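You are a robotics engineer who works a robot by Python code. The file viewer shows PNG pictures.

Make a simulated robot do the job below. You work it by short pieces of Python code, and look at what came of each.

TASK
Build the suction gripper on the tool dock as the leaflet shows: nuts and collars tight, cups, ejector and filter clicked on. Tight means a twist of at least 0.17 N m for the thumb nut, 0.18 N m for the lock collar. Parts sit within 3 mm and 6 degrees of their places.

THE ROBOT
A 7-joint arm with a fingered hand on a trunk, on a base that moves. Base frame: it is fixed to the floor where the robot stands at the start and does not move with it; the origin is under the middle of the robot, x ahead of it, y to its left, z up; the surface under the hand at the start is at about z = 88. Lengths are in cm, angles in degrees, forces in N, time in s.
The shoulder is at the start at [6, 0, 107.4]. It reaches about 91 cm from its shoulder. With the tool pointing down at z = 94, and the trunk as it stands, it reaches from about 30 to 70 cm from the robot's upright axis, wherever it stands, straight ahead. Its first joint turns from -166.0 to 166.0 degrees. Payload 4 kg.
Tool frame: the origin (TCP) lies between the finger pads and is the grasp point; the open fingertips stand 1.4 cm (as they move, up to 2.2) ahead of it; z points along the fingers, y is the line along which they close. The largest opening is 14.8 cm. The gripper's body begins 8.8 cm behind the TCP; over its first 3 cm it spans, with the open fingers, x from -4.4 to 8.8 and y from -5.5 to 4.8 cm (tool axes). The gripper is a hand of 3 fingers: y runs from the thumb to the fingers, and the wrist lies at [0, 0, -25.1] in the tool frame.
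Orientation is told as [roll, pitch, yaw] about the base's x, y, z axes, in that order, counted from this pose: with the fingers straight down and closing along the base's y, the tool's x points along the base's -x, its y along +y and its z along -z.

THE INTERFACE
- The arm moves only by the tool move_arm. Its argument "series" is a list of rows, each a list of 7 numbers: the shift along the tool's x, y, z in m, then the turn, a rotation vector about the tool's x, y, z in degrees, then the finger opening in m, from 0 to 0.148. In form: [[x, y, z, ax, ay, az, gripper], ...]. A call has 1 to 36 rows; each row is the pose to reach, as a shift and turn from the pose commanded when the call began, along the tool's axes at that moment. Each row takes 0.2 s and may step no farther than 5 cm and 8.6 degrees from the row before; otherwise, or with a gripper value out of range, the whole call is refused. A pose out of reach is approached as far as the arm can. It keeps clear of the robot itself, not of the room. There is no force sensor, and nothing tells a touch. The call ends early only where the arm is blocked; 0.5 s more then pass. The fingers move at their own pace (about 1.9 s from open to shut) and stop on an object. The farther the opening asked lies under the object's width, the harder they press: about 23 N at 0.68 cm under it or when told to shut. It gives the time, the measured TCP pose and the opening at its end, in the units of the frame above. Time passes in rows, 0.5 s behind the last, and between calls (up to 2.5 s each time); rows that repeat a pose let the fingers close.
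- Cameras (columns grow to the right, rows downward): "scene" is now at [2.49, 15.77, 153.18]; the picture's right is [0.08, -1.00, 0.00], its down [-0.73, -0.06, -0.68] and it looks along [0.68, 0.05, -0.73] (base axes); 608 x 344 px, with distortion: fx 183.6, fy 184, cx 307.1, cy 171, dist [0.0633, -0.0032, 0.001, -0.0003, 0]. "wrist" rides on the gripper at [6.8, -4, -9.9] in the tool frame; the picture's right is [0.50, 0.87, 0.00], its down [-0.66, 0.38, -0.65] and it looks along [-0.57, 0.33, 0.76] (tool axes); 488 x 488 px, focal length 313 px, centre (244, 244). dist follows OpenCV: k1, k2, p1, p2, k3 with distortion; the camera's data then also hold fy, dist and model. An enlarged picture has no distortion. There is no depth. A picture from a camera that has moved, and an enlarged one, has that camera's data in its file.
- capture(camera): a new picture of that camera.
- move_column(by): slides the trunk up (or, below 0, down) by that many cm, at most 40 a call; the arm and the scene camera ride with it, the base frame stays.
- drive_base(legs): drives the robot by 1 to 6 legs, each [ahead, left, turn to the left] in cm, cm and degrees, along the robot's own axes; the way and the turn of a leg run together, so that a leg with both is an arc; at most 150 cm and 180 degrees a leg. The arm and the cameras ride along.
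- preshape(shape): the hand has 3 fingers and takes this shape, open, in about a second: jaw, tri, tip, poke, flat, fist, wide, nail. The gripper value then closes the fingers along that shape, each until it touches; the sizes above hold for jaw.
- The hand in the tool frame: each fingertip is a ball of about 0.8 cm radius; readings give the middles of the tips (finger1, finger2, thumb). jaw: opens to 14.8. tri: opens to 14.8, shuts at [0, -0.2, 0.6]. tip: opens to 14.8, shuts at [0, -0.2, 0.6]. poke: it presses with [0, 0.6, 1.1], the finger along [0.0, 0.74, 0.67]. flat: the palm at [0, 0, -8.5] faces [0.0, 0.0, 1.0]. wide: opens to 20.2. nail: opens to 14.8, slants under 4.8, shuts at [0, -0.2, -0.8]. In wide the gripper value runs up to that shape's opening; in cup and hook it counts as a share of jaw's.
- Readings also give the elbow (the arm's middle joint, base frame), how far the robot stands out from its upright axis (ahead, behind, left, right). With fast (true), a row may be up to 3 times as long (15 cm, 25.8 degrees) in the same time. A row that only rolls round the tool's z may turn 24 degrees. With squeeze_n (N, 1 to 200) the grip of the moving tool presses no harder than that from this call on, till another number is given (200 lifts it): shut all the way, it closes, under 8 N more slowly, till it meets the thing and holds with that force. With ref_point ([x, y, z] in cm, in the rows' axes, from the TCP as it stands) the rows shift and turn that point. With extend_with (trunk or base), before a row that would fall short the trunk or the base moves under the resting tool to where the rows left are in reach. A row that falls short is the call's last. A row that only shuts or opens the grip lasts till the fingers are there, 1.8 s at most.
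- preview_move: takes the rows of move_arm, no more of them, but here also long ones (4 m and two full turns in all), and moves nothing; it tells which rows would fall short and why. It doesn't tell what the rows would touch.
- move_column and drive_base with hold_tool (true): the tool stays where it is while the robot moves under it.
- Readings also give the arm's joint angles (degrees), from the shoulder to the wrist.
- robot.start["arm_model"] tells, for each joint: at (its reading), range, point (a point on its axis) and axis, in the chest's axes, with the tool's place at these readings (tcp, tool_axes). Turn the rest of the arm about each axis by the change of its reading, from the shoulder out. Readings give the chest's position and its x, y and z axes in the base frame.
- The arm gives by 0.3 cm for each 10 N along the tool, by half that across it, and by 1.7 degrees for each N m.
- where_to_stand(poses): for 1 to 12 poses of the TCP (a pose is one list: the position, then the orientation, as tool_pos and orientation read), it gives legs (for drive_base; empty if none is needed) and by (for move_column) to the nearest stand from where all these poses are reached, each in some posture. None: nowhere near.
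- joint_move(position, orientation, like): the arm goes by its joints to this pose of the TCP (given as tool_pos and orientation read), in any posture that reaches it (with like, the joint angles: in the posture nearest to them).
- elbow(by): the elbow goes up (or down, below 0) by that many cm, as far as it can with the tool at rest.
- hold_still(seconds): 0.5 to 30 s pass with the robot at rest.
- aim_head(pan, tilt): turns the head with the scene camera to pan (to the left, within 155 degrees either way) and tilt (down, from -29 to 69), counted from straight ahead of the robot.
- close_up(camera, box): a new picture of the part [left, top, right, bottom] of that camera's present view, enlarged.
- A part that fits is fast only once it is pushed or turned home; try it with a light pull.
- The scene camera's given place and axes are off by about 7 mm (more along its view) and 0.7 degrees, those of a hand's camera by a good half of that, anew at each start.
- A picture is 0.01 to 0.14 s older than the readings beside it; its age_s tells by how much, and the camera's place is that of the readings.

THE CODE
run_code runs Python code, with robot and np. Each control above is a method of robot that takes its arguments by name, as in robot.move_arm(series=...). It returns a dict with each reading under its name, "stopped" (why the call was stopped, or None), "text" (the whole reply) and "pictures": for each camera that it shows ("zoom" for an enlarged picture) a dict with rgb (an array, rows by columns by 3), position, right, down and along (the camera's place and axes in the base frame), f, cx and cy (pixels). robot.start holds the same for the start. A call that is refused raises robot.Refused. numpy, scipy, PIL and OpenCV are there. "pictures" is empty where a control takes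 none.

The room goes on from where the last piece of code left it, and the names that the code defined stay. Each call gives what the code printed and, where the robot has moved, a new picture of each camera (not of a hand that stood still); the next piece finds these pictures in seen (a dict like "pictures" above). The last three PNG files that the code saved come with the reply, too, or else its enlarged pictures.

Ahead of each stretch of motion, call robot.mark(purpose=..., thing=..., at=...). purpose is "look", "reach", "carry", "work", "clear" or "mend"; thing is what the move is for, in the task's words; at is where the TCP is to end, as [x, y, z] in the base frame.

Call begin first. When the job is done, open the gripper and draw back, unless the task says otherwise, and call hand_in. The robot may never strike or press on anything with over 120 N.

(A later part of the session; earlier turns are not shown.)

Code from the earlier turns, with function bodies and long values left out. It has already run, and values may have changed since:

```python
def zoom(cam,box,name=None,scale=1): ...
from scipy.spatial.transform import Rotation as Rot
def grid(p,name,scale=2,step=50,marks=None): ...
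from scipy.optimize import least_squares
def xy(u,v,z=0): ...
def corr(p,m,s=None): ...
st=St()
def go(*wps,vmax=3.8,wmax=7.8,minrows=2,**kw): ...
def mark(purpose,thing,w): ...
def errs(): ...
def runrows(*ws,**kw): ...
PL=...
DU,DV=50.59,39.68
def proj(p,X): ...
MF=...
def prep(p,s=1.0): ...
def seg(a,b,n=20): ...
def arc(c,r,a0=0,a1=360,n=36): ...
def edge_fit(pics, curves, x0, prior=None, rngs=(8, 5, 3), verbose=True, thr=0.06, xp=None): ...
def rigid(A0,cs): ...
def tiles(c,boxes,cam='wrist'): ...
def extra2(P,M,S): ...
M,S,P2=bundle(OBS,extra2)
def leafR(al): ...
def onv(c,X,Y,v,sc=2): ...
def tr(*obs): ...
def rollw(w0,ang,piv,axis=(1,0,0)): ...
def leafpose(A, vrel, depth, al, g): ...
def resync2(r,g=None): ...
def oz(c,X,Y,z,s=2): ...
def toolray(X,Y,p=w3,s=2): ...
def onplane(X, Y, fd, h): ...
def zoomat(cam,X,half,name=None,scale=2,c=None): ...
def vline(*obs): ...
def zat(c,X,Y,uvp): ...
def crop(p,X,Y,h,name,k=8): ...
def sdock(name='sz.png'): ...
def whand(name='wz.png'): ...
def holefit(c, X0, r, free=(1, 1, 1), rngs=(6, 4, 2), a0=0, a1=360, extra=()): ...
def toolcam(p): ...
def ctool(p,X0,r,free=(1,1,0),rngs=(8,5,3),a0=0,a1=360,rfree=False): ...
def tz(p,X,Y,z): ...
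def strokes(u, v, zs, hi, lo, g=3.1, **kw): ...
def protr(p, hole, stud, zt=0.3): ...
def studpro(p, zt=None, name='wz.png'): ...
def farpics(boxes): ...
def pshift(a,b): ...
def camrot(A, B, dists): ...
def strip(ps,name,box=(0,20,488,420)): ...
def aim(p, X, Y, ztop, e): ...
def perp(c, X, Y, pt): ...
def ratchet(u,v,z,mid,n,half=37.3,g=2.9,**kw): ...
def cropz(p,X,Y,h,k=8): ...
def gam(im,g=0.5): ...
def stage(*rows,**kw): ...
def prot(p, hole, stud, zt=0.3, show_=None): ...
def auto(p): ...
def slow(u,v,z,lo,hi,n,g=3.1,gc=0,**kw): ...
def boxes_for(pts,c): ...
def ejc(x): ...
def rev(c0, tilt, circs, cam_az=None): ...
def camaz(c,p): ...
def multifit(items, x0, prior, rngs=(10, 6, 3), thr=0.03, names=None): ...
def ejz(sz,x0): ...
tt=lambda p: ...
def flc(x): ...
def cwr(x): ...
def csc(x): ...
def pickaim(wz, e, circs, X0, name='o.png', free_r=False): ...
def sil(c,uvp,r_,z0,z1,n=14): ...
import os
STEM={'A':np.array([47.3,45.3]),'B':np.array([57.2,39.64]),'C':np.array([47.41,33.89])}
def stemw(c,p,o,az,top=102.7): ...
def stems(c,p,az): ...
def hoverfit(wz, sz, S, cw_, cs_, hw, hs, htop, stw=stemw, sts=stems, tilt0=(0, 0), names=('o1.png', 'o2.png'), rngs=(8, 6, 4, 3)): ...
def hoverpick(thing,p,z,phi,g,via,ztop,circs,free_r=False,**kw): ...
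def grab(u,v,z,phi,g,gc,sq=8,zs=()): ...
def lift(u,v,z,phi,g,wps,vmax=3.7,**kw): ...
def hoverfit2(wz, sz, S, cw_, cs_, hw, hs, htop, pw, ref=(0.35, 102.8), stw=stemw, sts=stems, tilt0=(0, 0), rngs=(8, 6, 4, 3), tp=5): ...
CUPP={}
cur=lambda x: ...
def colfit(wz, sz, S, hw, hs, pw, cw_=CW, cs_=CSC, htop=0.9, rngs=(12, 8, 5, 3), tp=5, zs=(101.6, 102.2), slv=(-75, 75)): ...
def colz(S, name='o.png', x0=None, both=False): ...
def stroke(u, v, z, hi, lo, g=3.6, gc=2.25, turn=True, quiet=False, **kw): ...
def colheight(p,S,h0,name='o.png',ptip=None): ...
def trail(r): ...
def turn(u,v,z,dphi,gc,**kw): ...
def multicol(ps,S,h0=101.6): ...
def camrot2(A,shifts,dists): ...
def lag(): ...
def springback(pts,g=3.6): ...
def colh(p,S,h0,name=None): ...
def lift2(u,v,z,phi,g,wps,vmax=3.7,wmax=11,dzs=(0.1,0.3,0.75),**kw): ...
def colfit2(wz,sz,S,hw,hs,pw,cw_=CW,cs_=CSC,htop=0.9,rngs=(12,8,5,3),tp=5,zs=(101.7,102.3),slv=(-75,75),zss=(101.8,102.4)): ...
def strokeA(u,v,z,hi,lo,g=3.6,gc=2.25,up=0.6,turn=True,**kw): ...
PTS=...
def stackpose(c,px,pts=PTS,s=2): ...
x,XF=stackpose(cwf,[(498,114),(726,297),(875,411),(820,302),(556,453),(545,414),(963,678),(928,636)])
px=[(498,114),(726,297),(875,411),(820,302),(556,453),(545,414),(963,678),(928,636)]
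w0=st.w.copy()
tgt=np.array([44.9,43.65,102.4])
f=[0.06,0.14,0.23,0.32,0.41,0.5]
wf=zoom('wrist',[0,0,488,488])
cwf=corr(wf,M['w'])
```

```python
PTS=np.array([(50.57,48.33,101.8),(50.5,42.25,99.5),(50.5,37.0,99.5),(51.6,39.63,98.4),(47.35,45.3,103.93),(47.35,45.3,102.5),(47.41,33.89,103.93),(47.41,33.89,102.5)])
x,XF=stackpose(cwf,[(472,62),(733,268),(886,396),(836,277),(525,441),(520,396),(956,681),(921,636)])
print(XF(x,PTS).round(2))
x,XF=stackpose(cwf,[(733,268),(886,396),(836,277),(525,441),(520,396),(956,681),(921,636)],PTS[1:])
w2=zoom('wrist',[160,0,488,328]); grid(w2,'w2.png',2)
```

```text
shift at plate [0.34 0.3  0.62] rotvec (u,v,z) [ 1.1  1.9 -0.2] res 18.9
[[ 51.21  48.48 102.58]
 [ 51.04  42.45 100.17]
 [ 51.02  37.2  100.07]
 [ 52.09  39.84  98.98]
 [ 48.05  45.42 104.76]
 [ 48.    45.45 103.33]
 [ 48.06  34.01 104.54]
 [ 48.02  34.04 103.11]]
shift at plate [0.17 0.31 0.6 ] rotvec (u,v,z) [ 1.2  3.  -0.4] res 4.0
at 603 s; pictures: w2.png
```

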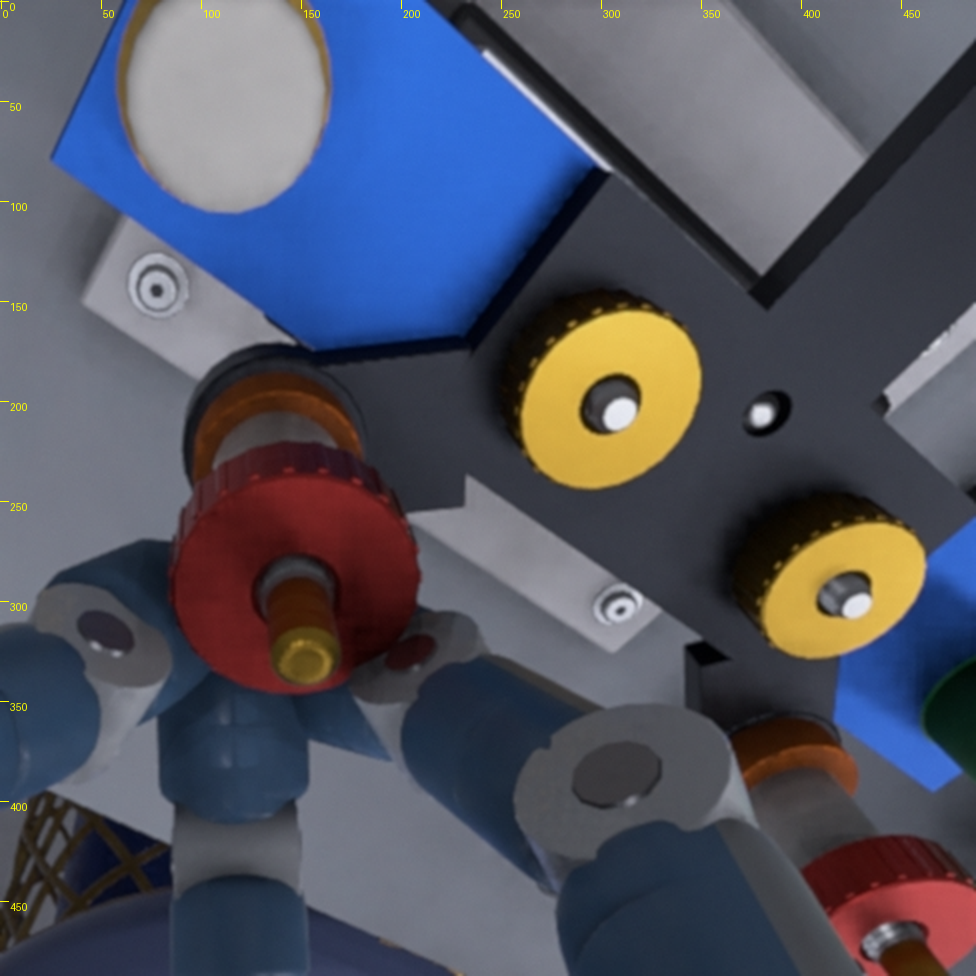

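```python
f=[0.58,0.67,0.77,0.88,1.0]
r=runrows(*[tuple(w0[:3]+(tgt-w0[:3])*np.array([k,k,1]))+(w0[3],0) for k in f],squeeze_n=8)
wf=zoom('wrist',[0,0,488,488]); grid(wf,'wf.png',2); cwf=corr(wf,M['w'])
sdock('s.png')
import glob; fs=sorted(glob.glob('*_wrist.png')+glob.glob('*/*wrist*.png')); print(len(fs),fs[-8:],os.getcwd())
```

```text
t 604.6 tcp [ 44.96  43.72 102.43] cmd [ 44.9   43.65 102.4 ] err [0.06 0.07 0.03] [-0.02 -0.2   0.15] open 0.0 tips [[0.48, 0.58, 0.75], [-0.25, -0.22, 0.46], [0.02, -0.93, 0.71]] 
  q [-55.1, 19.8, -23.5, 97.0, 8.7, 64.9, 114.9] elbow [ 18.  28. 138.] chest [  2.63  17.08 107.16] stopped None
316 ['pics/976_wrist.png', 'pics/979_wrist.png', 'pics/982_wrist.png', 'pics/985_wrist.png', 'pics/988_wrist.png', 'pics/989_wrist.png', 'pics/990_wrist.png', 'pics/997_wrist.png'] /workdir/runs/start0
at 605 s; pictures: scene, wrist, wf.png, s.png
```

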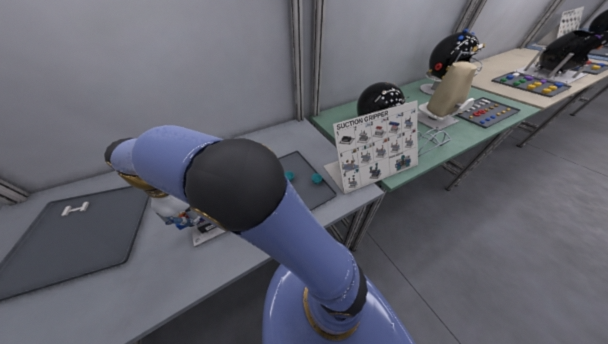

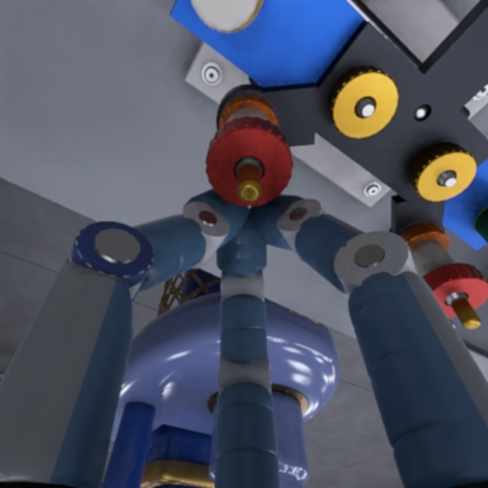

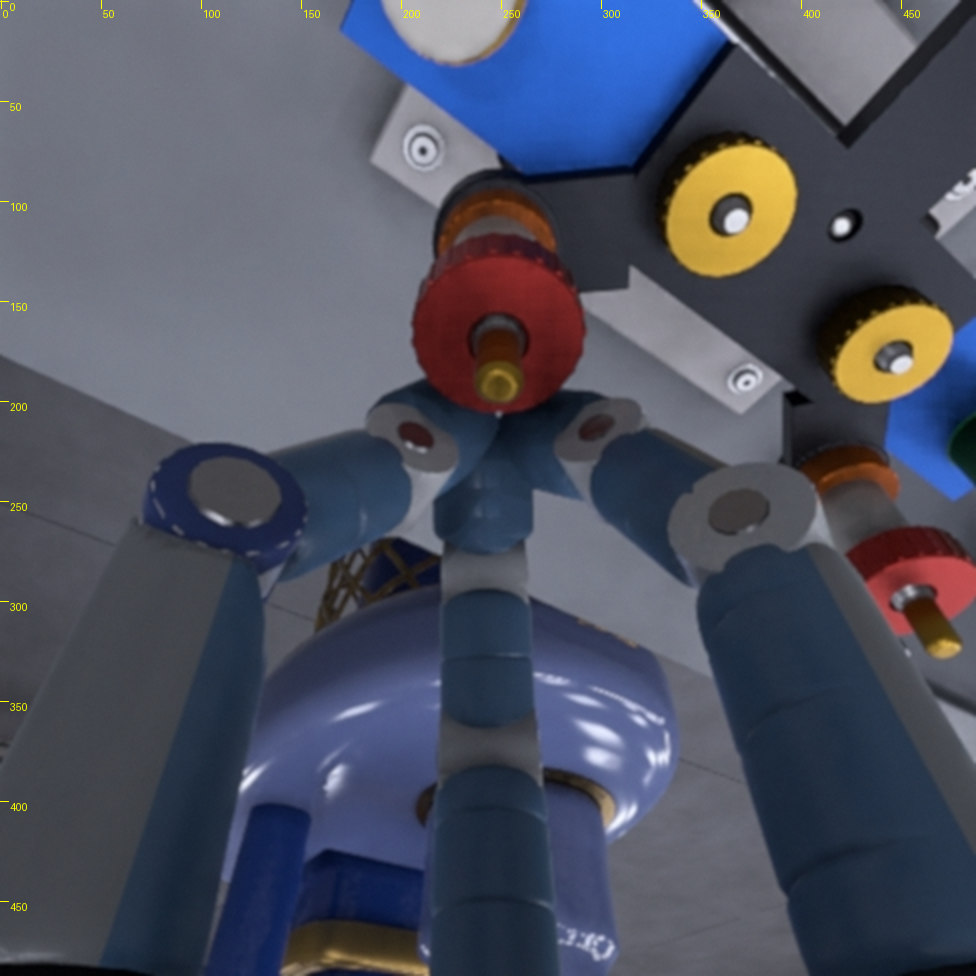

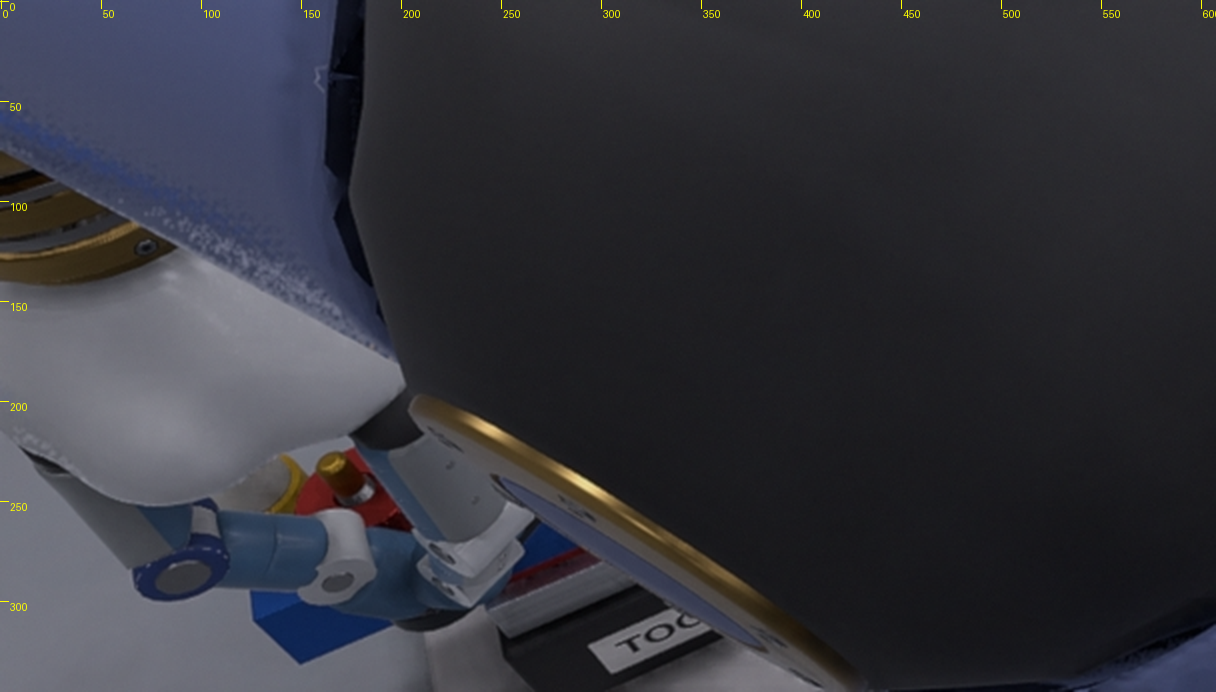

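```python
ua,va=47.45,45.17
mark('mend','lock collar',(ua,va,102.9))
r=runrows((44.9,43.65,102.4,-176,4.7),quiet=True)
r=go((46.1,44.4,102.8,-174,4.7),(ua,va,102.92,-170,4.7),vmax=0.9)
p=whand('g.png'); lag(); e=errs(); colh(p,STEM['A'],101.6,'o.png')
print('tip in tool',tz(p,474,780,-1.2))
```

```text
t 607.4 tcp [ 47.5   45.18 102.73] cmd [ 47.45  45.17 102.92] err [ 0.05  0.01 -0.19] [-0.    0.1   0.25] open 4.46 tips [[2.72, 1.56, 0.66], [-2.61, 1.53, 0.6], [-0.02, -3.06, 0.52]] 
  q [-52.2, 24.6, -22.0, 88.8, 9.7, 68.5, 108.3] elbow [ 20.  30. 136.] chest [  2.62  17.08 107.16] stopped None
    lag [0.25 0.07 0.08] mean 0.13
   tool [ 0.05  0.01 -0.19 -0.02  0.1   0.25]
   cam [-0.02  0.09 -0.08 -0.1   0.27  0.07]
   fk [ 0.06  0.04 -0.14  0.01  0.04  0.08]
  fit n 96 inliers 73
   foot 101.610 [-0.13  0.02  0.18]
tip in tool [-0.12317811  0.034646   -1.2       ]
at 607 s; pictures: scene, wrist, g.png, o.png
```

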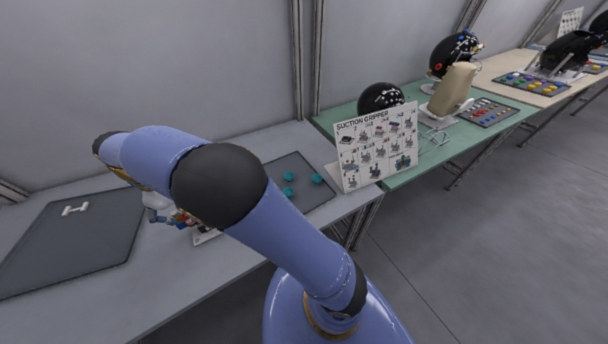

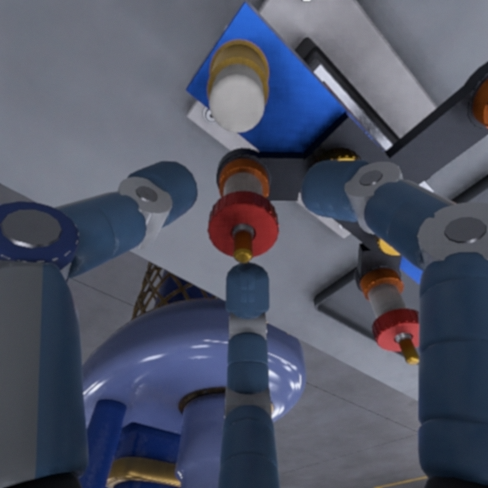

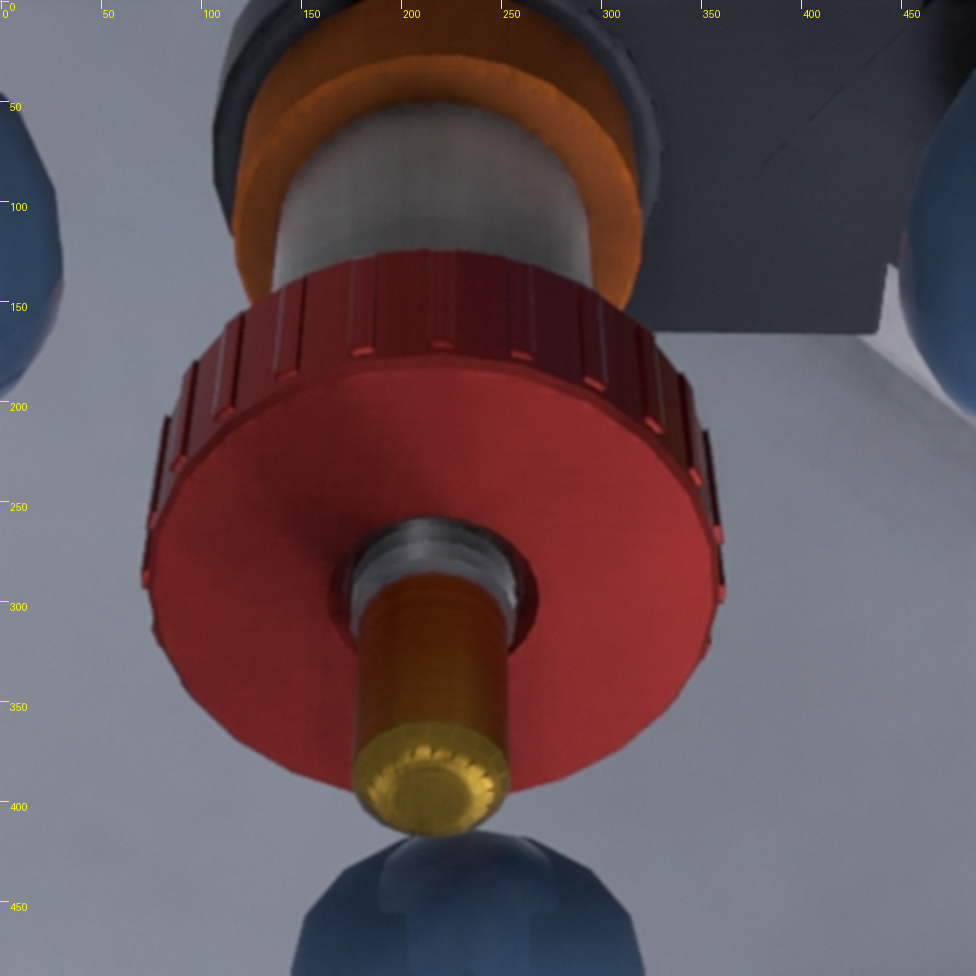

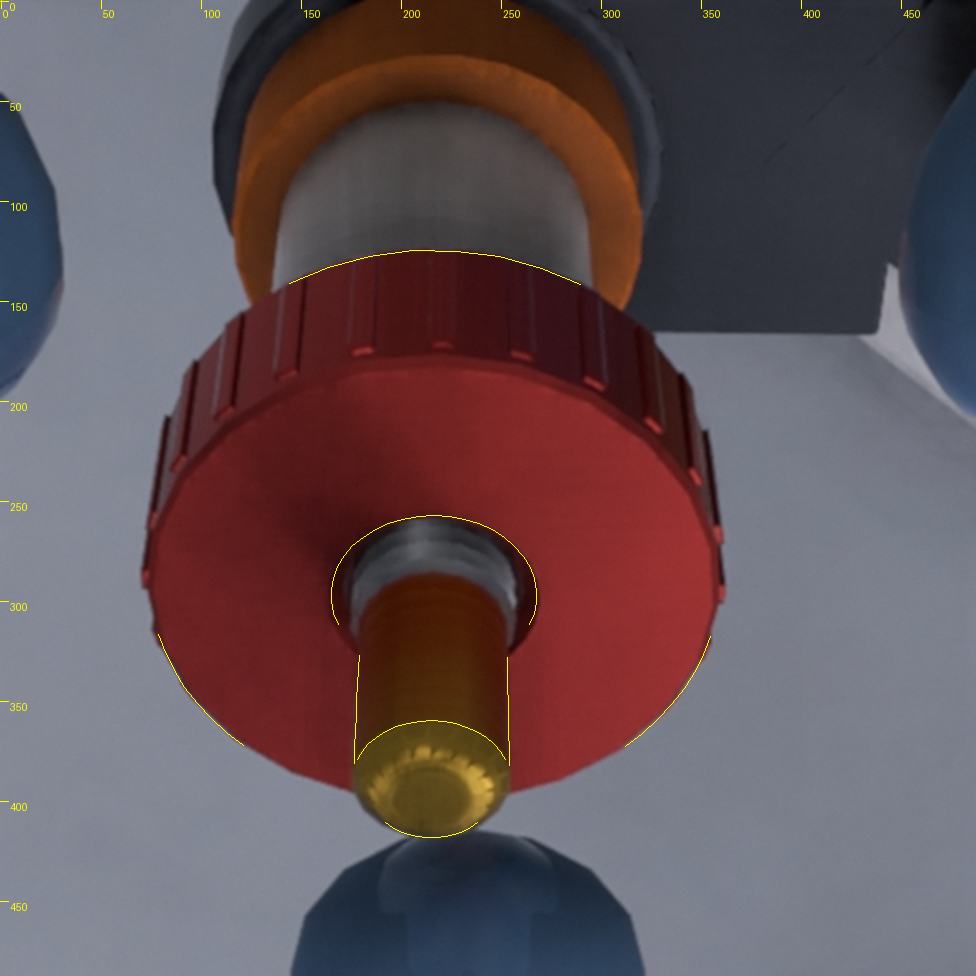

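```python
ua,va=47.29,45.24
mark('work','lock collar',(ua,va,102.9))
seq=[]
stage((ua,va,102.92,-168,3.6)); lag()
stage((ua,va,102.92,-168,1.4),squeeze_n=32); print(trail(st.r).round(1)); lag()
def tighten(u,v,z,gc,n,step=7,stop=0.65):
    for i in range(n):
        turn(u,v,z,step,gc); l=lag()
        if l>stop or trail(st.r).min()<-7: break
tighten(ua,va,102.92,1.4,3,8)
strip([s[0] for s in seq],'seq.png')
```

```text
phi -168.0 err [ 0.06  0.12 -0.06] yaw -0.15 open 3.73 tips [[2.29, 1.34, 0.57], [-2.2, 1.2, 0.5], [-0.04, -2.63, 0.51]] q [-52.2, 24.5, -21.6, 88.9, 9.5, 68.6, 107.0]
    lag [-0.15 -0.13 -0.2 ] mean -0.16
phi -168.0 err [-0.01  0.17 -0.1 ] yaw -0.15 open 2.81 tips [[1.63, 0.95, 0.44], [-1.66, 0.95, 0.5], [0.03, -1.84, 0.37]] q [-52.2, 24.5, -21.6, 89.0, 9.5, 68.5, 107.0]
[-0.2 -0.2 -0.9]
    lag [-0.15 -0.23 -0.22] mean -0.20
phi -176.0 err [-0.02  0.16 -0.09] yaw -0.05 open 2.76 tips [[1.73, 0.69, 0.36], [-1.61, 0.96, 0.57], [0.03, -1.84, 0.37]] q [-53.1, 24.8, -23.0, 88.9, 10.3, 68.7, 114.2]
    trail [ 8.3  0.8 -0.9] mean 2.7
    lag [-0.05 -0.06 -0.06] mean -0.06
phi -184.0 err [-0.03  0.17 -0.09] yaw 0.45 open 2.75 tips [[1.79, 0.6, 0.43], [-1.36, 1.08, 0.37], [0.03, -1.84, 0.37]] q [-54.0, 24.9, -24.3, 88.9, 11.0, 68.8, 121.2]
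    trail [11.5  8.5 -0.9] mean 6.3
    lag [0.45 0.57 0.41] mean 0.48
phi -192.0 err [-0.04  0.25 -0.21] yaw 0.55 open 2.75 tips [[1.91, 0.5, 0.41], [-1.36, 1.08, 0.37], [0.03, -1.84, 0.37]] q [-55.3, 25.0, -25.8, 89.0, 11.3, 68.6, 128.9]
    trail [15.3  8.5 -0.9] mean 7.6
    lag [0.55 0.58 0.51] mean 0.55
at 611 s; pictures: scene, wrist, seq.png
```

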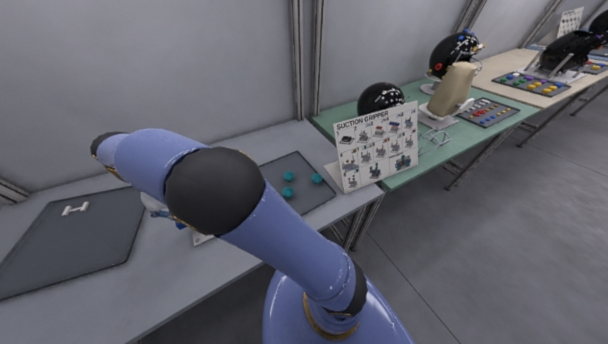

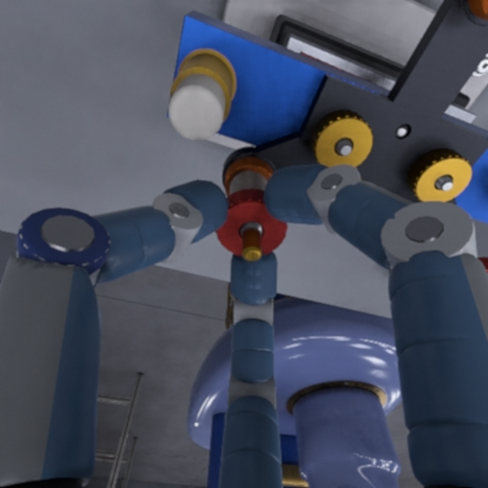

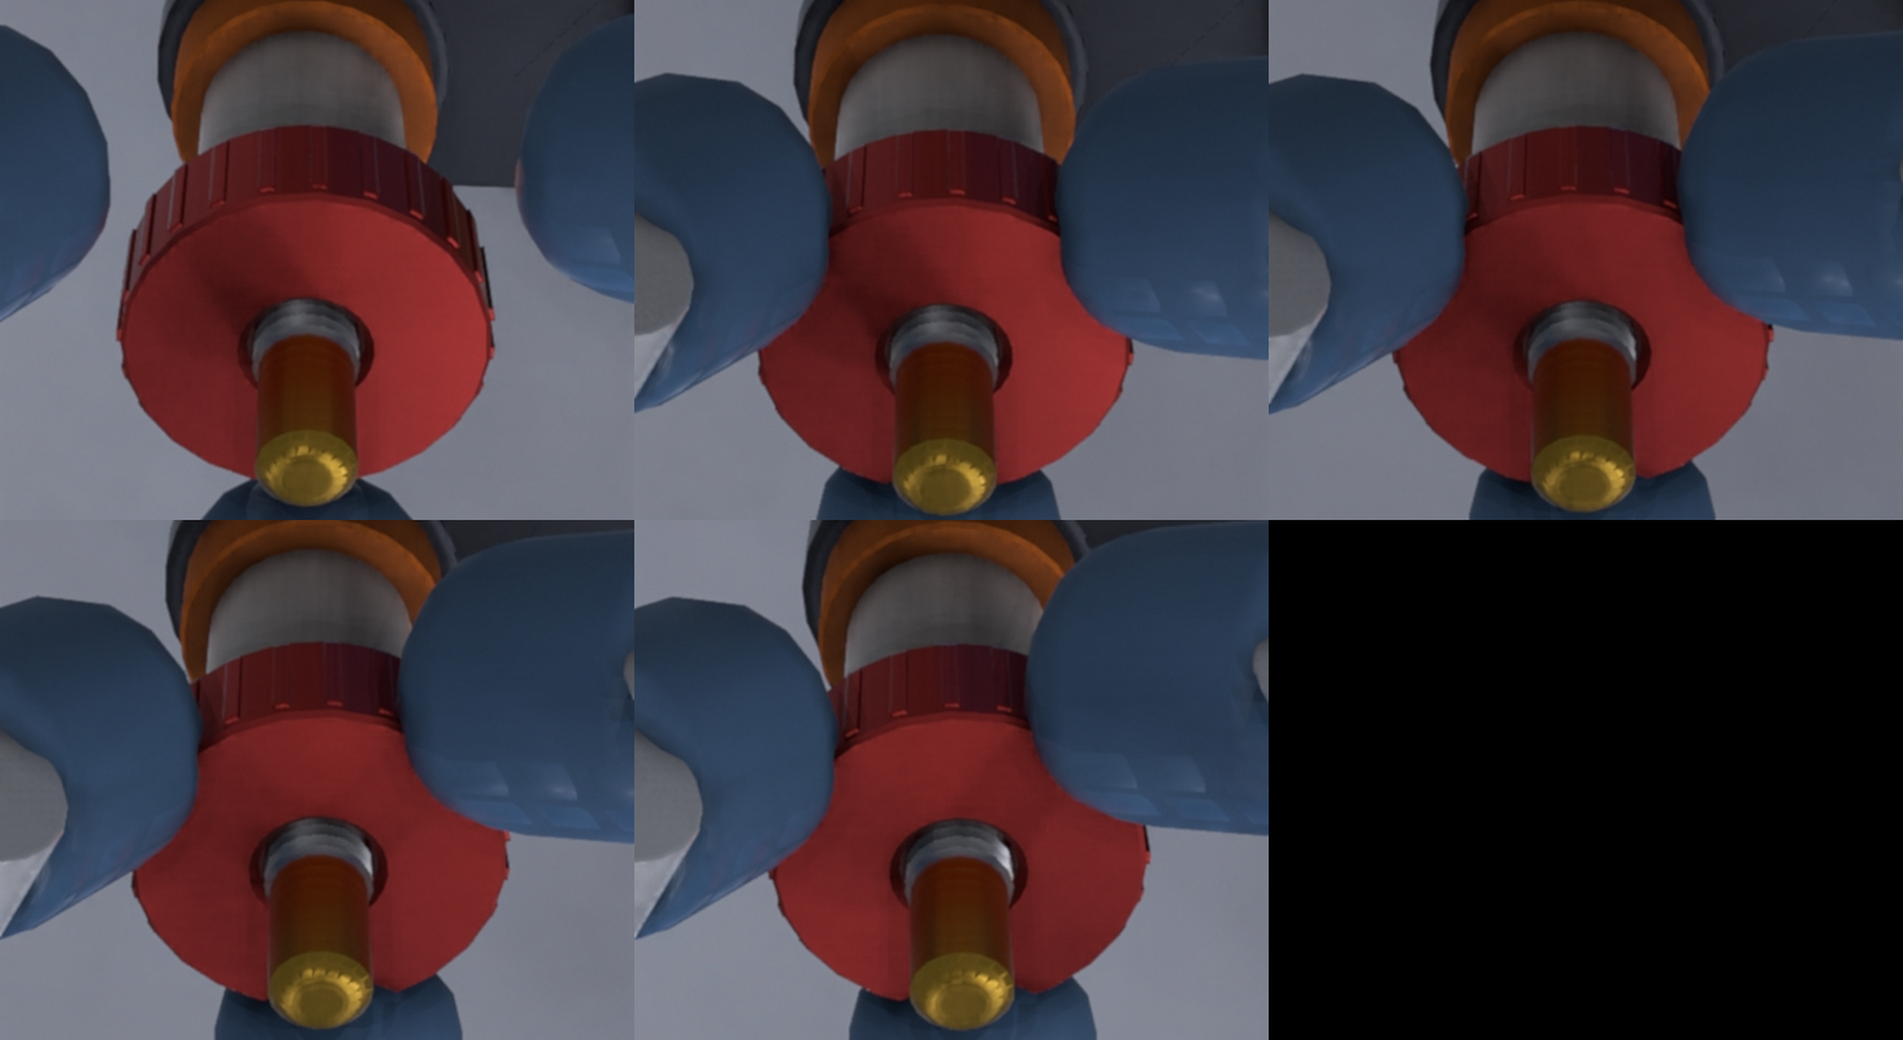

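```python
springback([(200,95,101),(345,120,99.5),(425,140,99),(310,50,92),(143,420,5),(335,400,78)])
p=whand('g.png'); print(st.r['opening'],st.r['fingertips'])
```

```text
lag [0.55 0.58 0.51] mean 0.55
    lag [-0.05 -0.01  0.01] mean -0.02
    [([-38.0, 15.100000381469727], 0.99), ([-35.0, 1.5], 0.99), ([-31.0, -6.099999904632568], 0.99), ([-30.299999237060547, 1.0], 0.99), ([-7.0, 2.5], 0.72), ([12.199999809265137, -3.5999999046325684], 1.0)]
   hand moved (tool axes) [ 0.137  0.117 -0.012 -0.256  0.171  0.628] +- [0.002 0.002 0.005 0.015 0.015 0.008] res [-0.6 -0.5  0.6 -0.5  0.   0.   0.1  1.6  0.1 -0.8]
dq [-0.1  0.  -0.2  0.   0.   0.1  0.4] by readings 0.56 deg
shift (u,v,z) [ 0.109 -0.143  0.012] clockwise spring-back 0.63 deg, from the swing 0.22 -> twist about 0.28 N m
3.57 [[2.21, 0.69, 0.47], [-1.78, 1.27, 0.47], [0.01, -2.25, 0.45]]
at 612 s; pictures: scene, wrist, far.png, g.png
```

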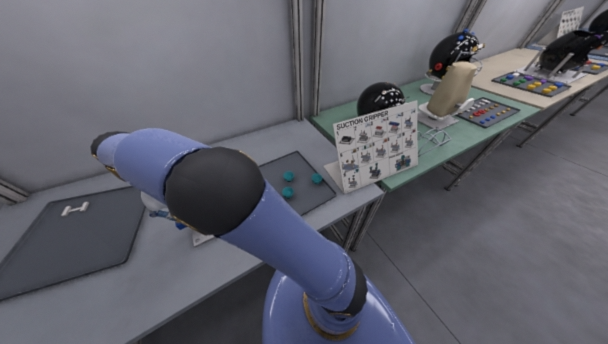

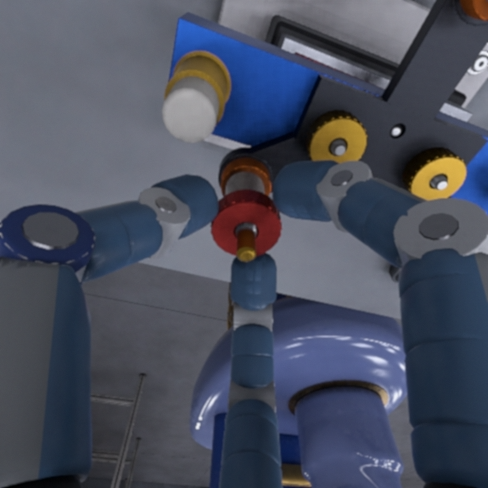

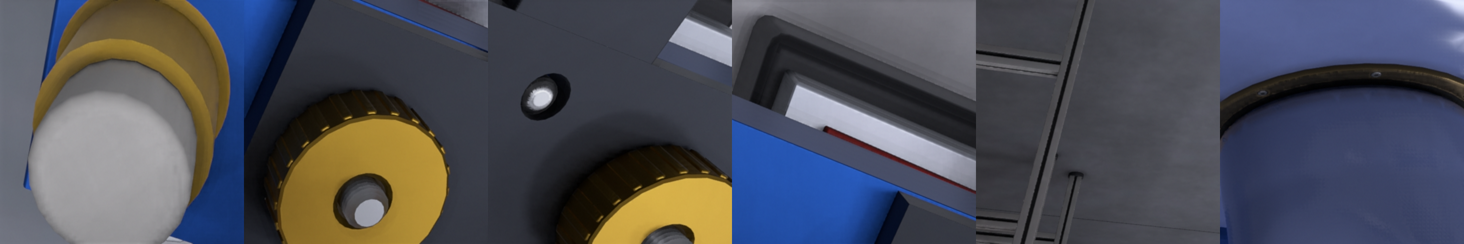

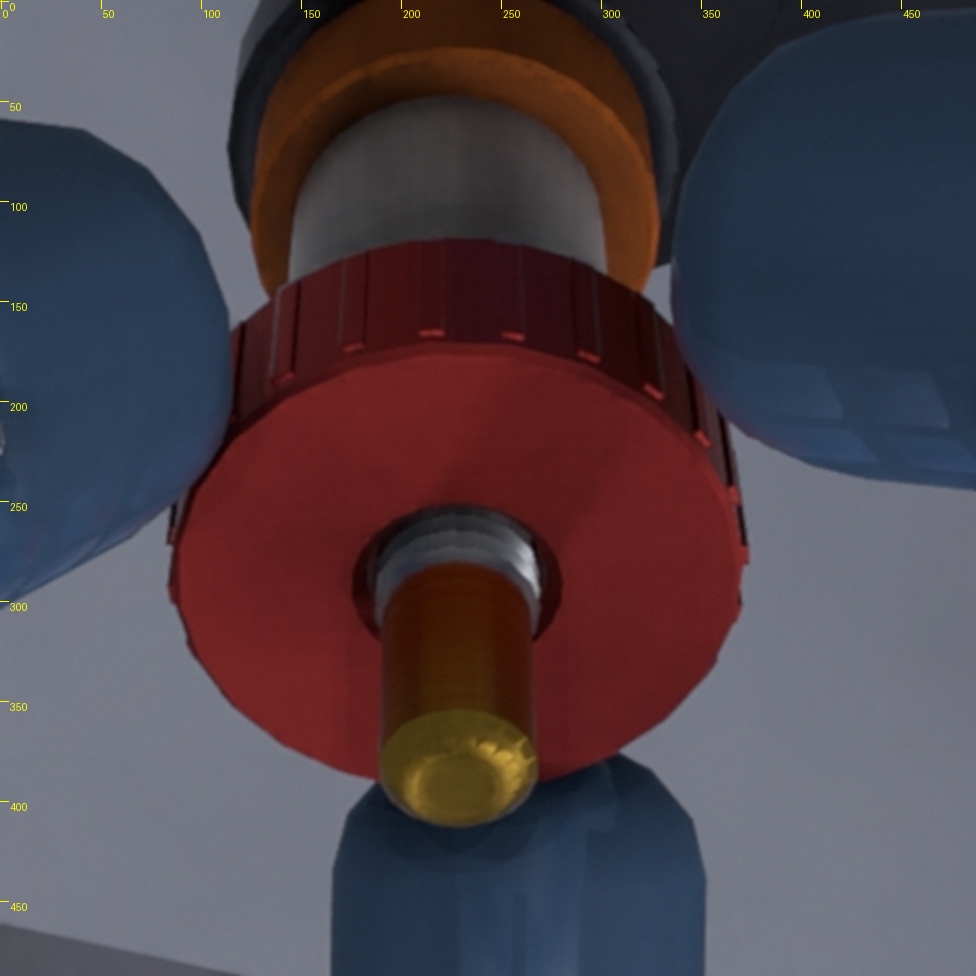

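```python
def hovercup(p,z,phi,g,via,**kw):
    w=(p[0]-0.05,p[1]-0.1,z,phi,g); mark('reach','suction cup',(p[0],p[1],91.3))
    go(*via,w,vmax=3.9,**kw)
    wf=zoom('wrist',[0,0,488,488]); grid(wf,'wf.png',2)
    wz=zoomat('wrist',xy(p[0],p[1],91.3),72,c=wf); e=errs()
    return wz,e
CUP=[(1.97,1.67,-45,45),(2.37,3.37,-130,130),(1.08,2.38,60,300)]
mark('clear','lock collar',(ua,va,106.3))
r=runrows((ua,va,102.92,-192,4.1),quiet=True)
P=CUPP['2']
wz,e=hovercup(P,94.4,-65,5.8,[(ua,va,103.6,-192,4.1),(ua,va,105.4,-191,4.1),(48.2,41.5,107,-180,4.4),(51.5,25,105.8,-125,5.3),(54.3,9.5,99.5,-72,5.8)],fast=True,wmax=13)
sdock('s.png')
print(pickaim(wz,e,CUP,P))
```

```text
t 615.9 tcp [54.85  7.84 94.18] cmd [54.87  7.68 94.4 ] err [-0.02  0.16 -0.22] [-0.03  0.1   0.05] open 5.69 tips [[3.07, 1.82, 0.61], [-3.15, 1.77, 0.67], [0.04, -3.55, 0.58]] 
  q [-0.1, 28.6, -14.8, 98.4, 8.7, 54.2, -43.3] elbow [ 28.  16. 135.] chest [  2.63  17.07 107.16] stopped None
   tool [-0.02  0.16 -0.22 -0.04  0.09  0.05]
   cam [ 0.14  0.13 -0.28  0.02  0.14  0.08]
   fk [ 0.02  0.18 -0.47  0.03  0.09  0.15]
  fit n 73 inliers 68
  part [55.281  7.716  1.     0.999]
  in tool [-0.21  0.21  2.01] move [ 0.23 -0.12]
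(np.float64(55.09930678713639), np.float64(7.559345817060823))
at 616 s; pictures: scene, wrist, wf.png, s.png, o.png
```

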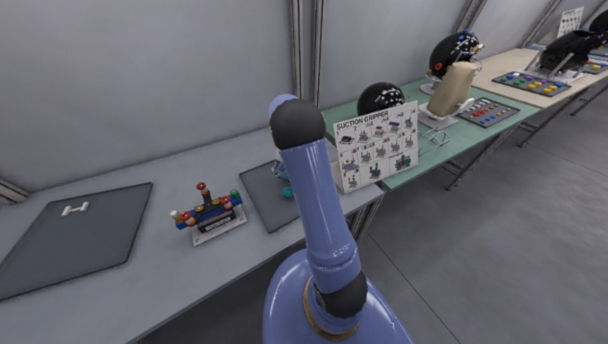

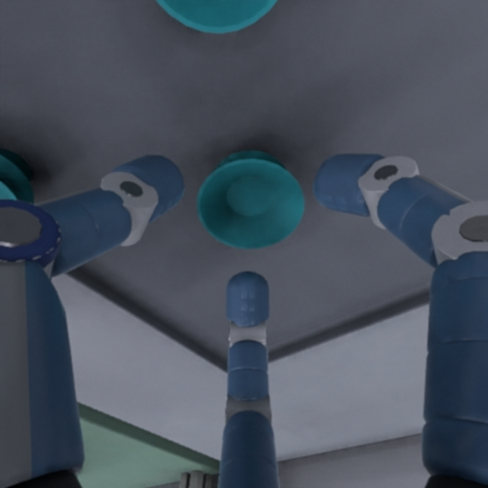

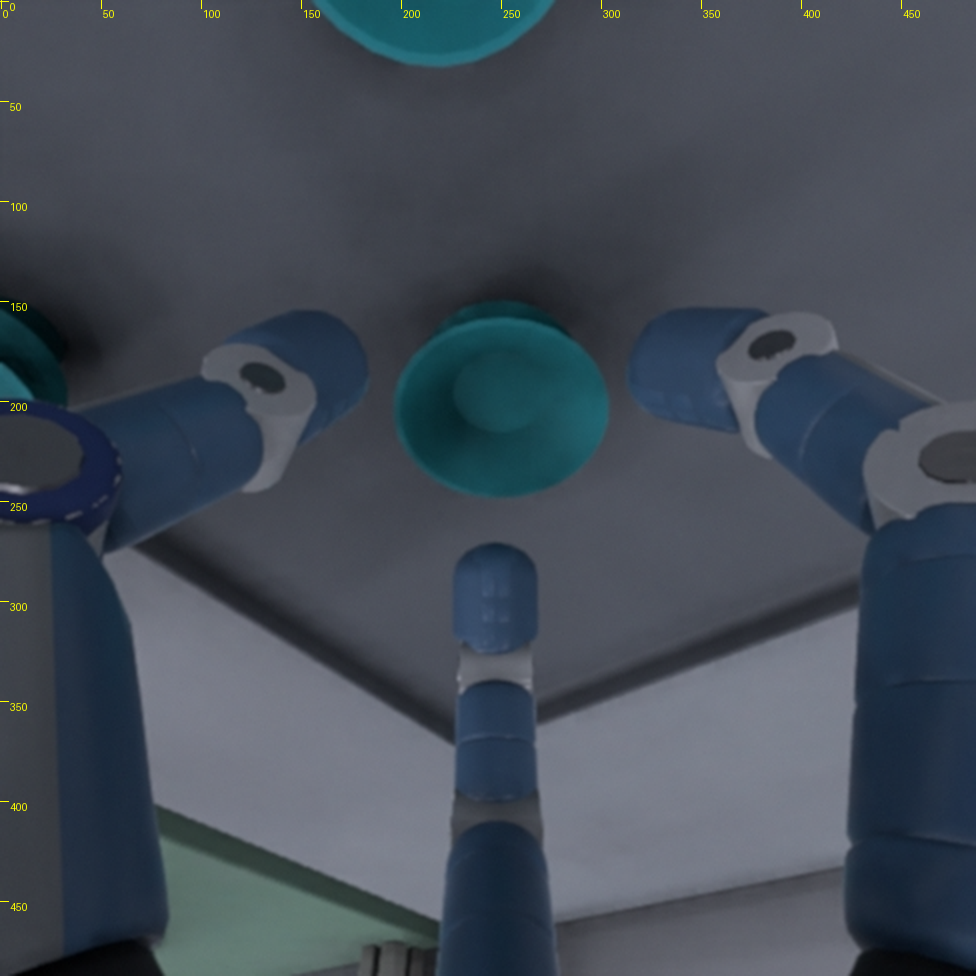

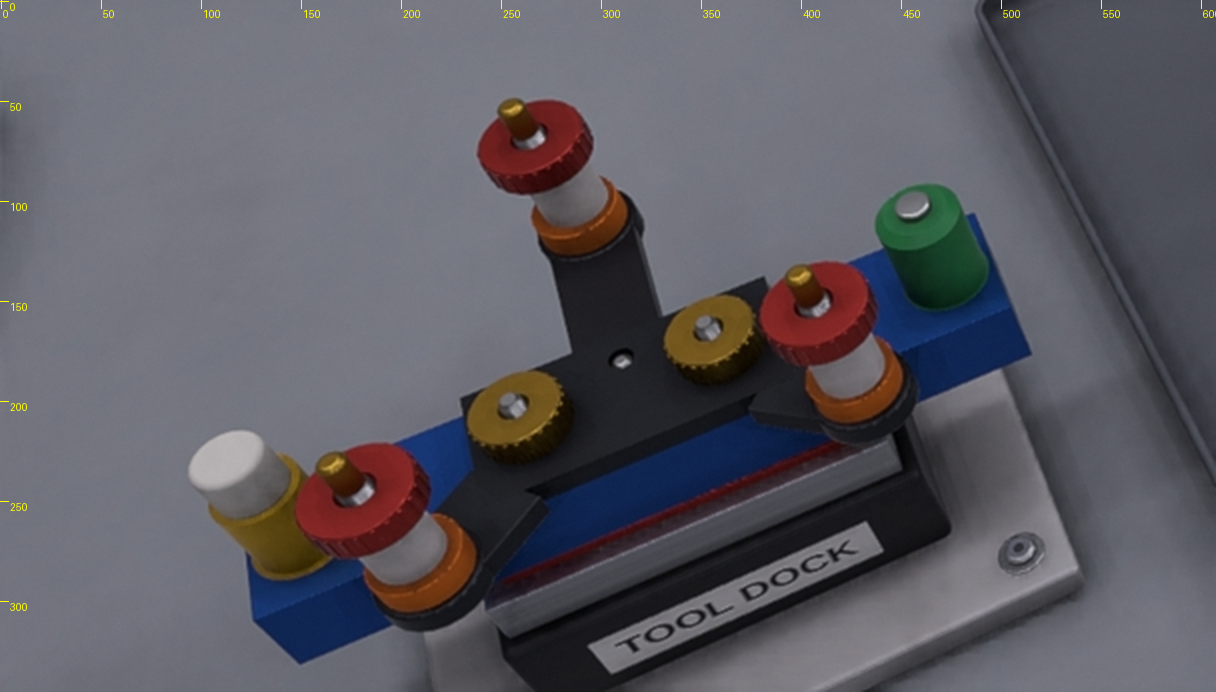

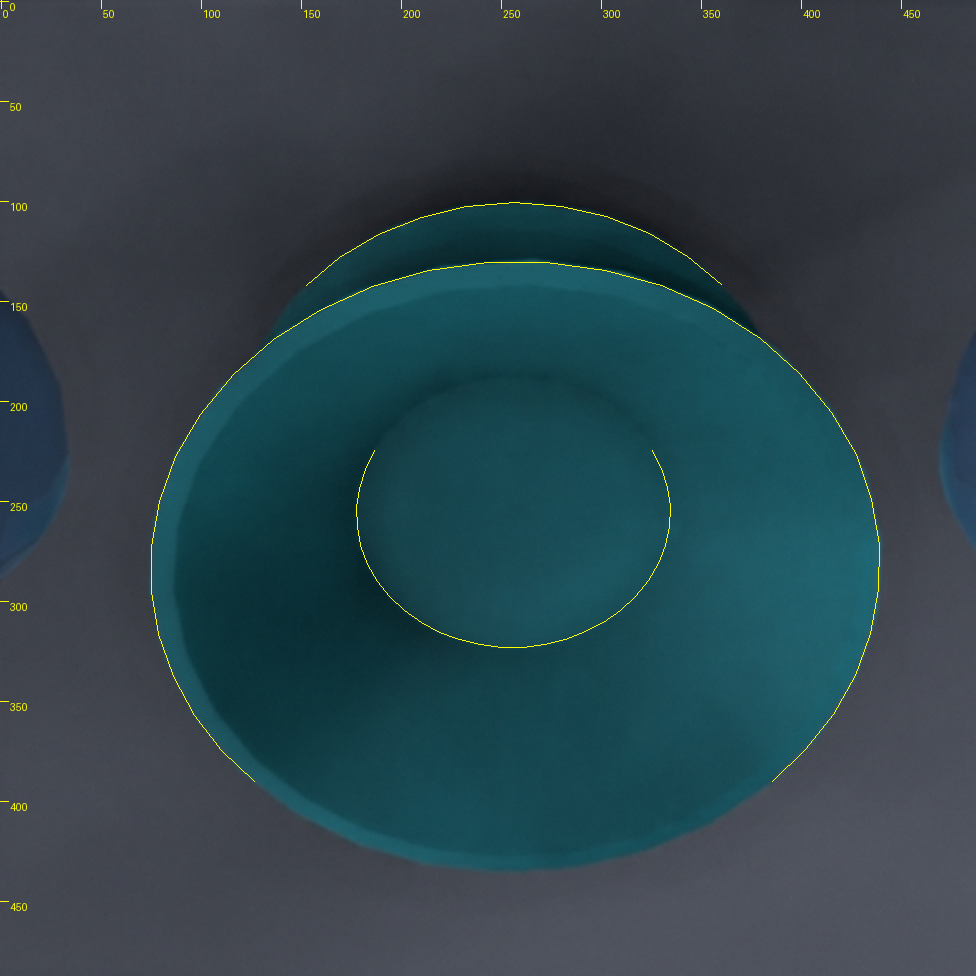

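```python
us,vs=55.06,7.6
mark('reach','suction cup',(us,vs,91.35))
r=go((us,vs,93.2,-65,5.8),(us,vs,92.1,-65,5.8),(us,vs,91.35,-65,5.2),vmax=1.3)
wz=zoom('wrist',[170,135,330,295]); e=errs(); print(pickaim(wz,e,CUP,(55.2,7.7)))
```

```text
t 617.2 tcp [55.05  7.7  91.05] cmd [55.06  7.6  91.35] err [-0.01  0.1  -0.3 ] [-0.1  -0.03 -0.05] open 5.03 tips [[2.72, 1.6, 0.53], [-2.76, 1.64, 0.5], [-0.02, -3.3, 0.54]] 
  q [-0.6, 31.6, -15.9, 99.6, 10.7, 50.2, -44.9] elbow [ 30.  16. 134.] chest [  2.62  17.07 107.11] stopped None
   tool [-0.01  0.1  -0.3  -0.09 -0.04 -0.05]
   cam [-0.06  0.06 -0.23 -0.12 -0.1  -0.07]
   fk [-0.01 -0.04 -0.37 -0.08 -0.06 -0.08]
  fit n 73 inliers 66
  part [55.05   7.791  0.99   0.981]
  in tool [ 0.1   0.1  -1.02] move [0.   0.12]
(np.float64(55.06330365009937), np.float64(7.715192399577256))
at 617 s; pictures: scene, wrist, o.png
```

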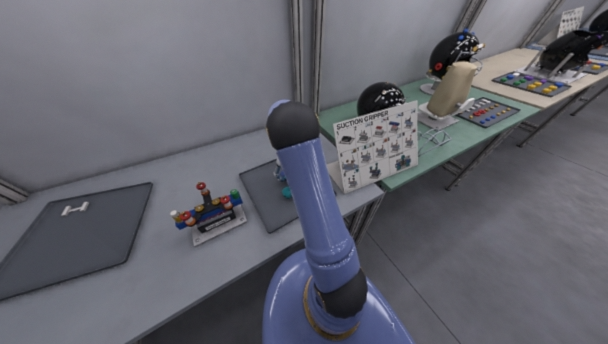

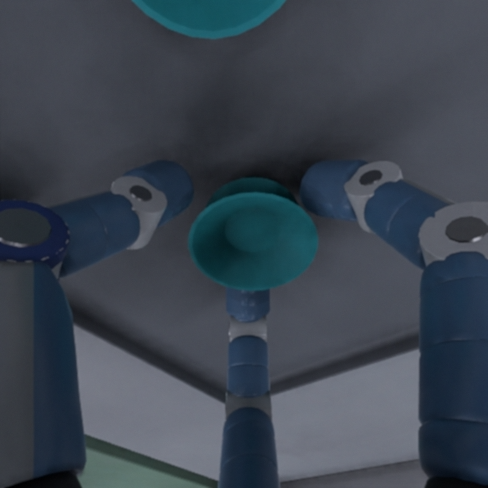

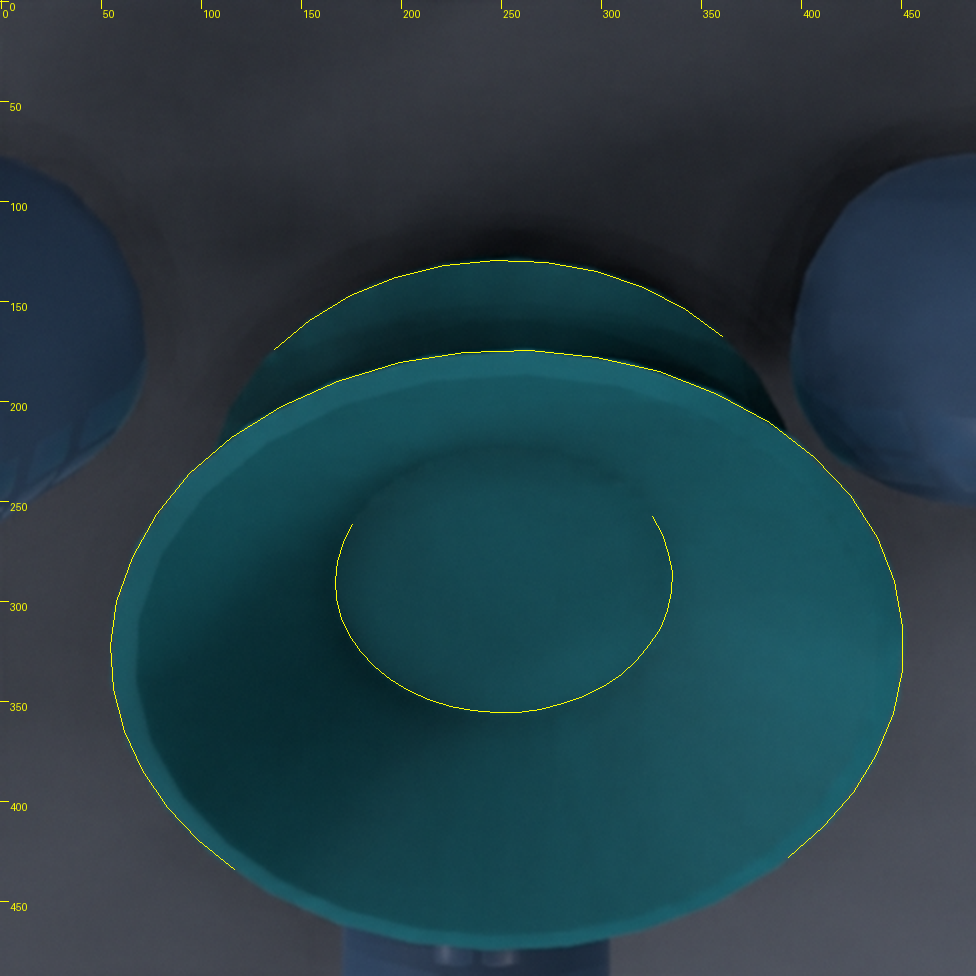

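```python
us,vs=55.11,7.68
r=runrows((us,vs,91.42,-65,4.7),(us,vs,91.42,-65,4.3),(us,vs,91.42,-65,3.25),squeeze_n=8)
CB=[170,135,330,295]
wz=zoom('wrist',CB); grid(wz,'g.png',2)
```

```text
t 619.0 tcp [55.2   7.85 91.21] cmd [55.11  7.68 91.42] err [ 0.09  0.17 -0.21] [-0.1  -0.03 -0.05] open 3.42 tips [[1.99, 1.12, 0.48], [-2.03, 1.23, 0.48], [0.02, -2.38, 0.49]] 
  q [-0.7, 31.6, -15.9, 99.4, 10.7, 50.4, -44.8] elbow [ 30.  16. 134.] chest [  2.62  17.07 107.11] stopped None
at 619 s; pictures: scene, wrist, g.png
```

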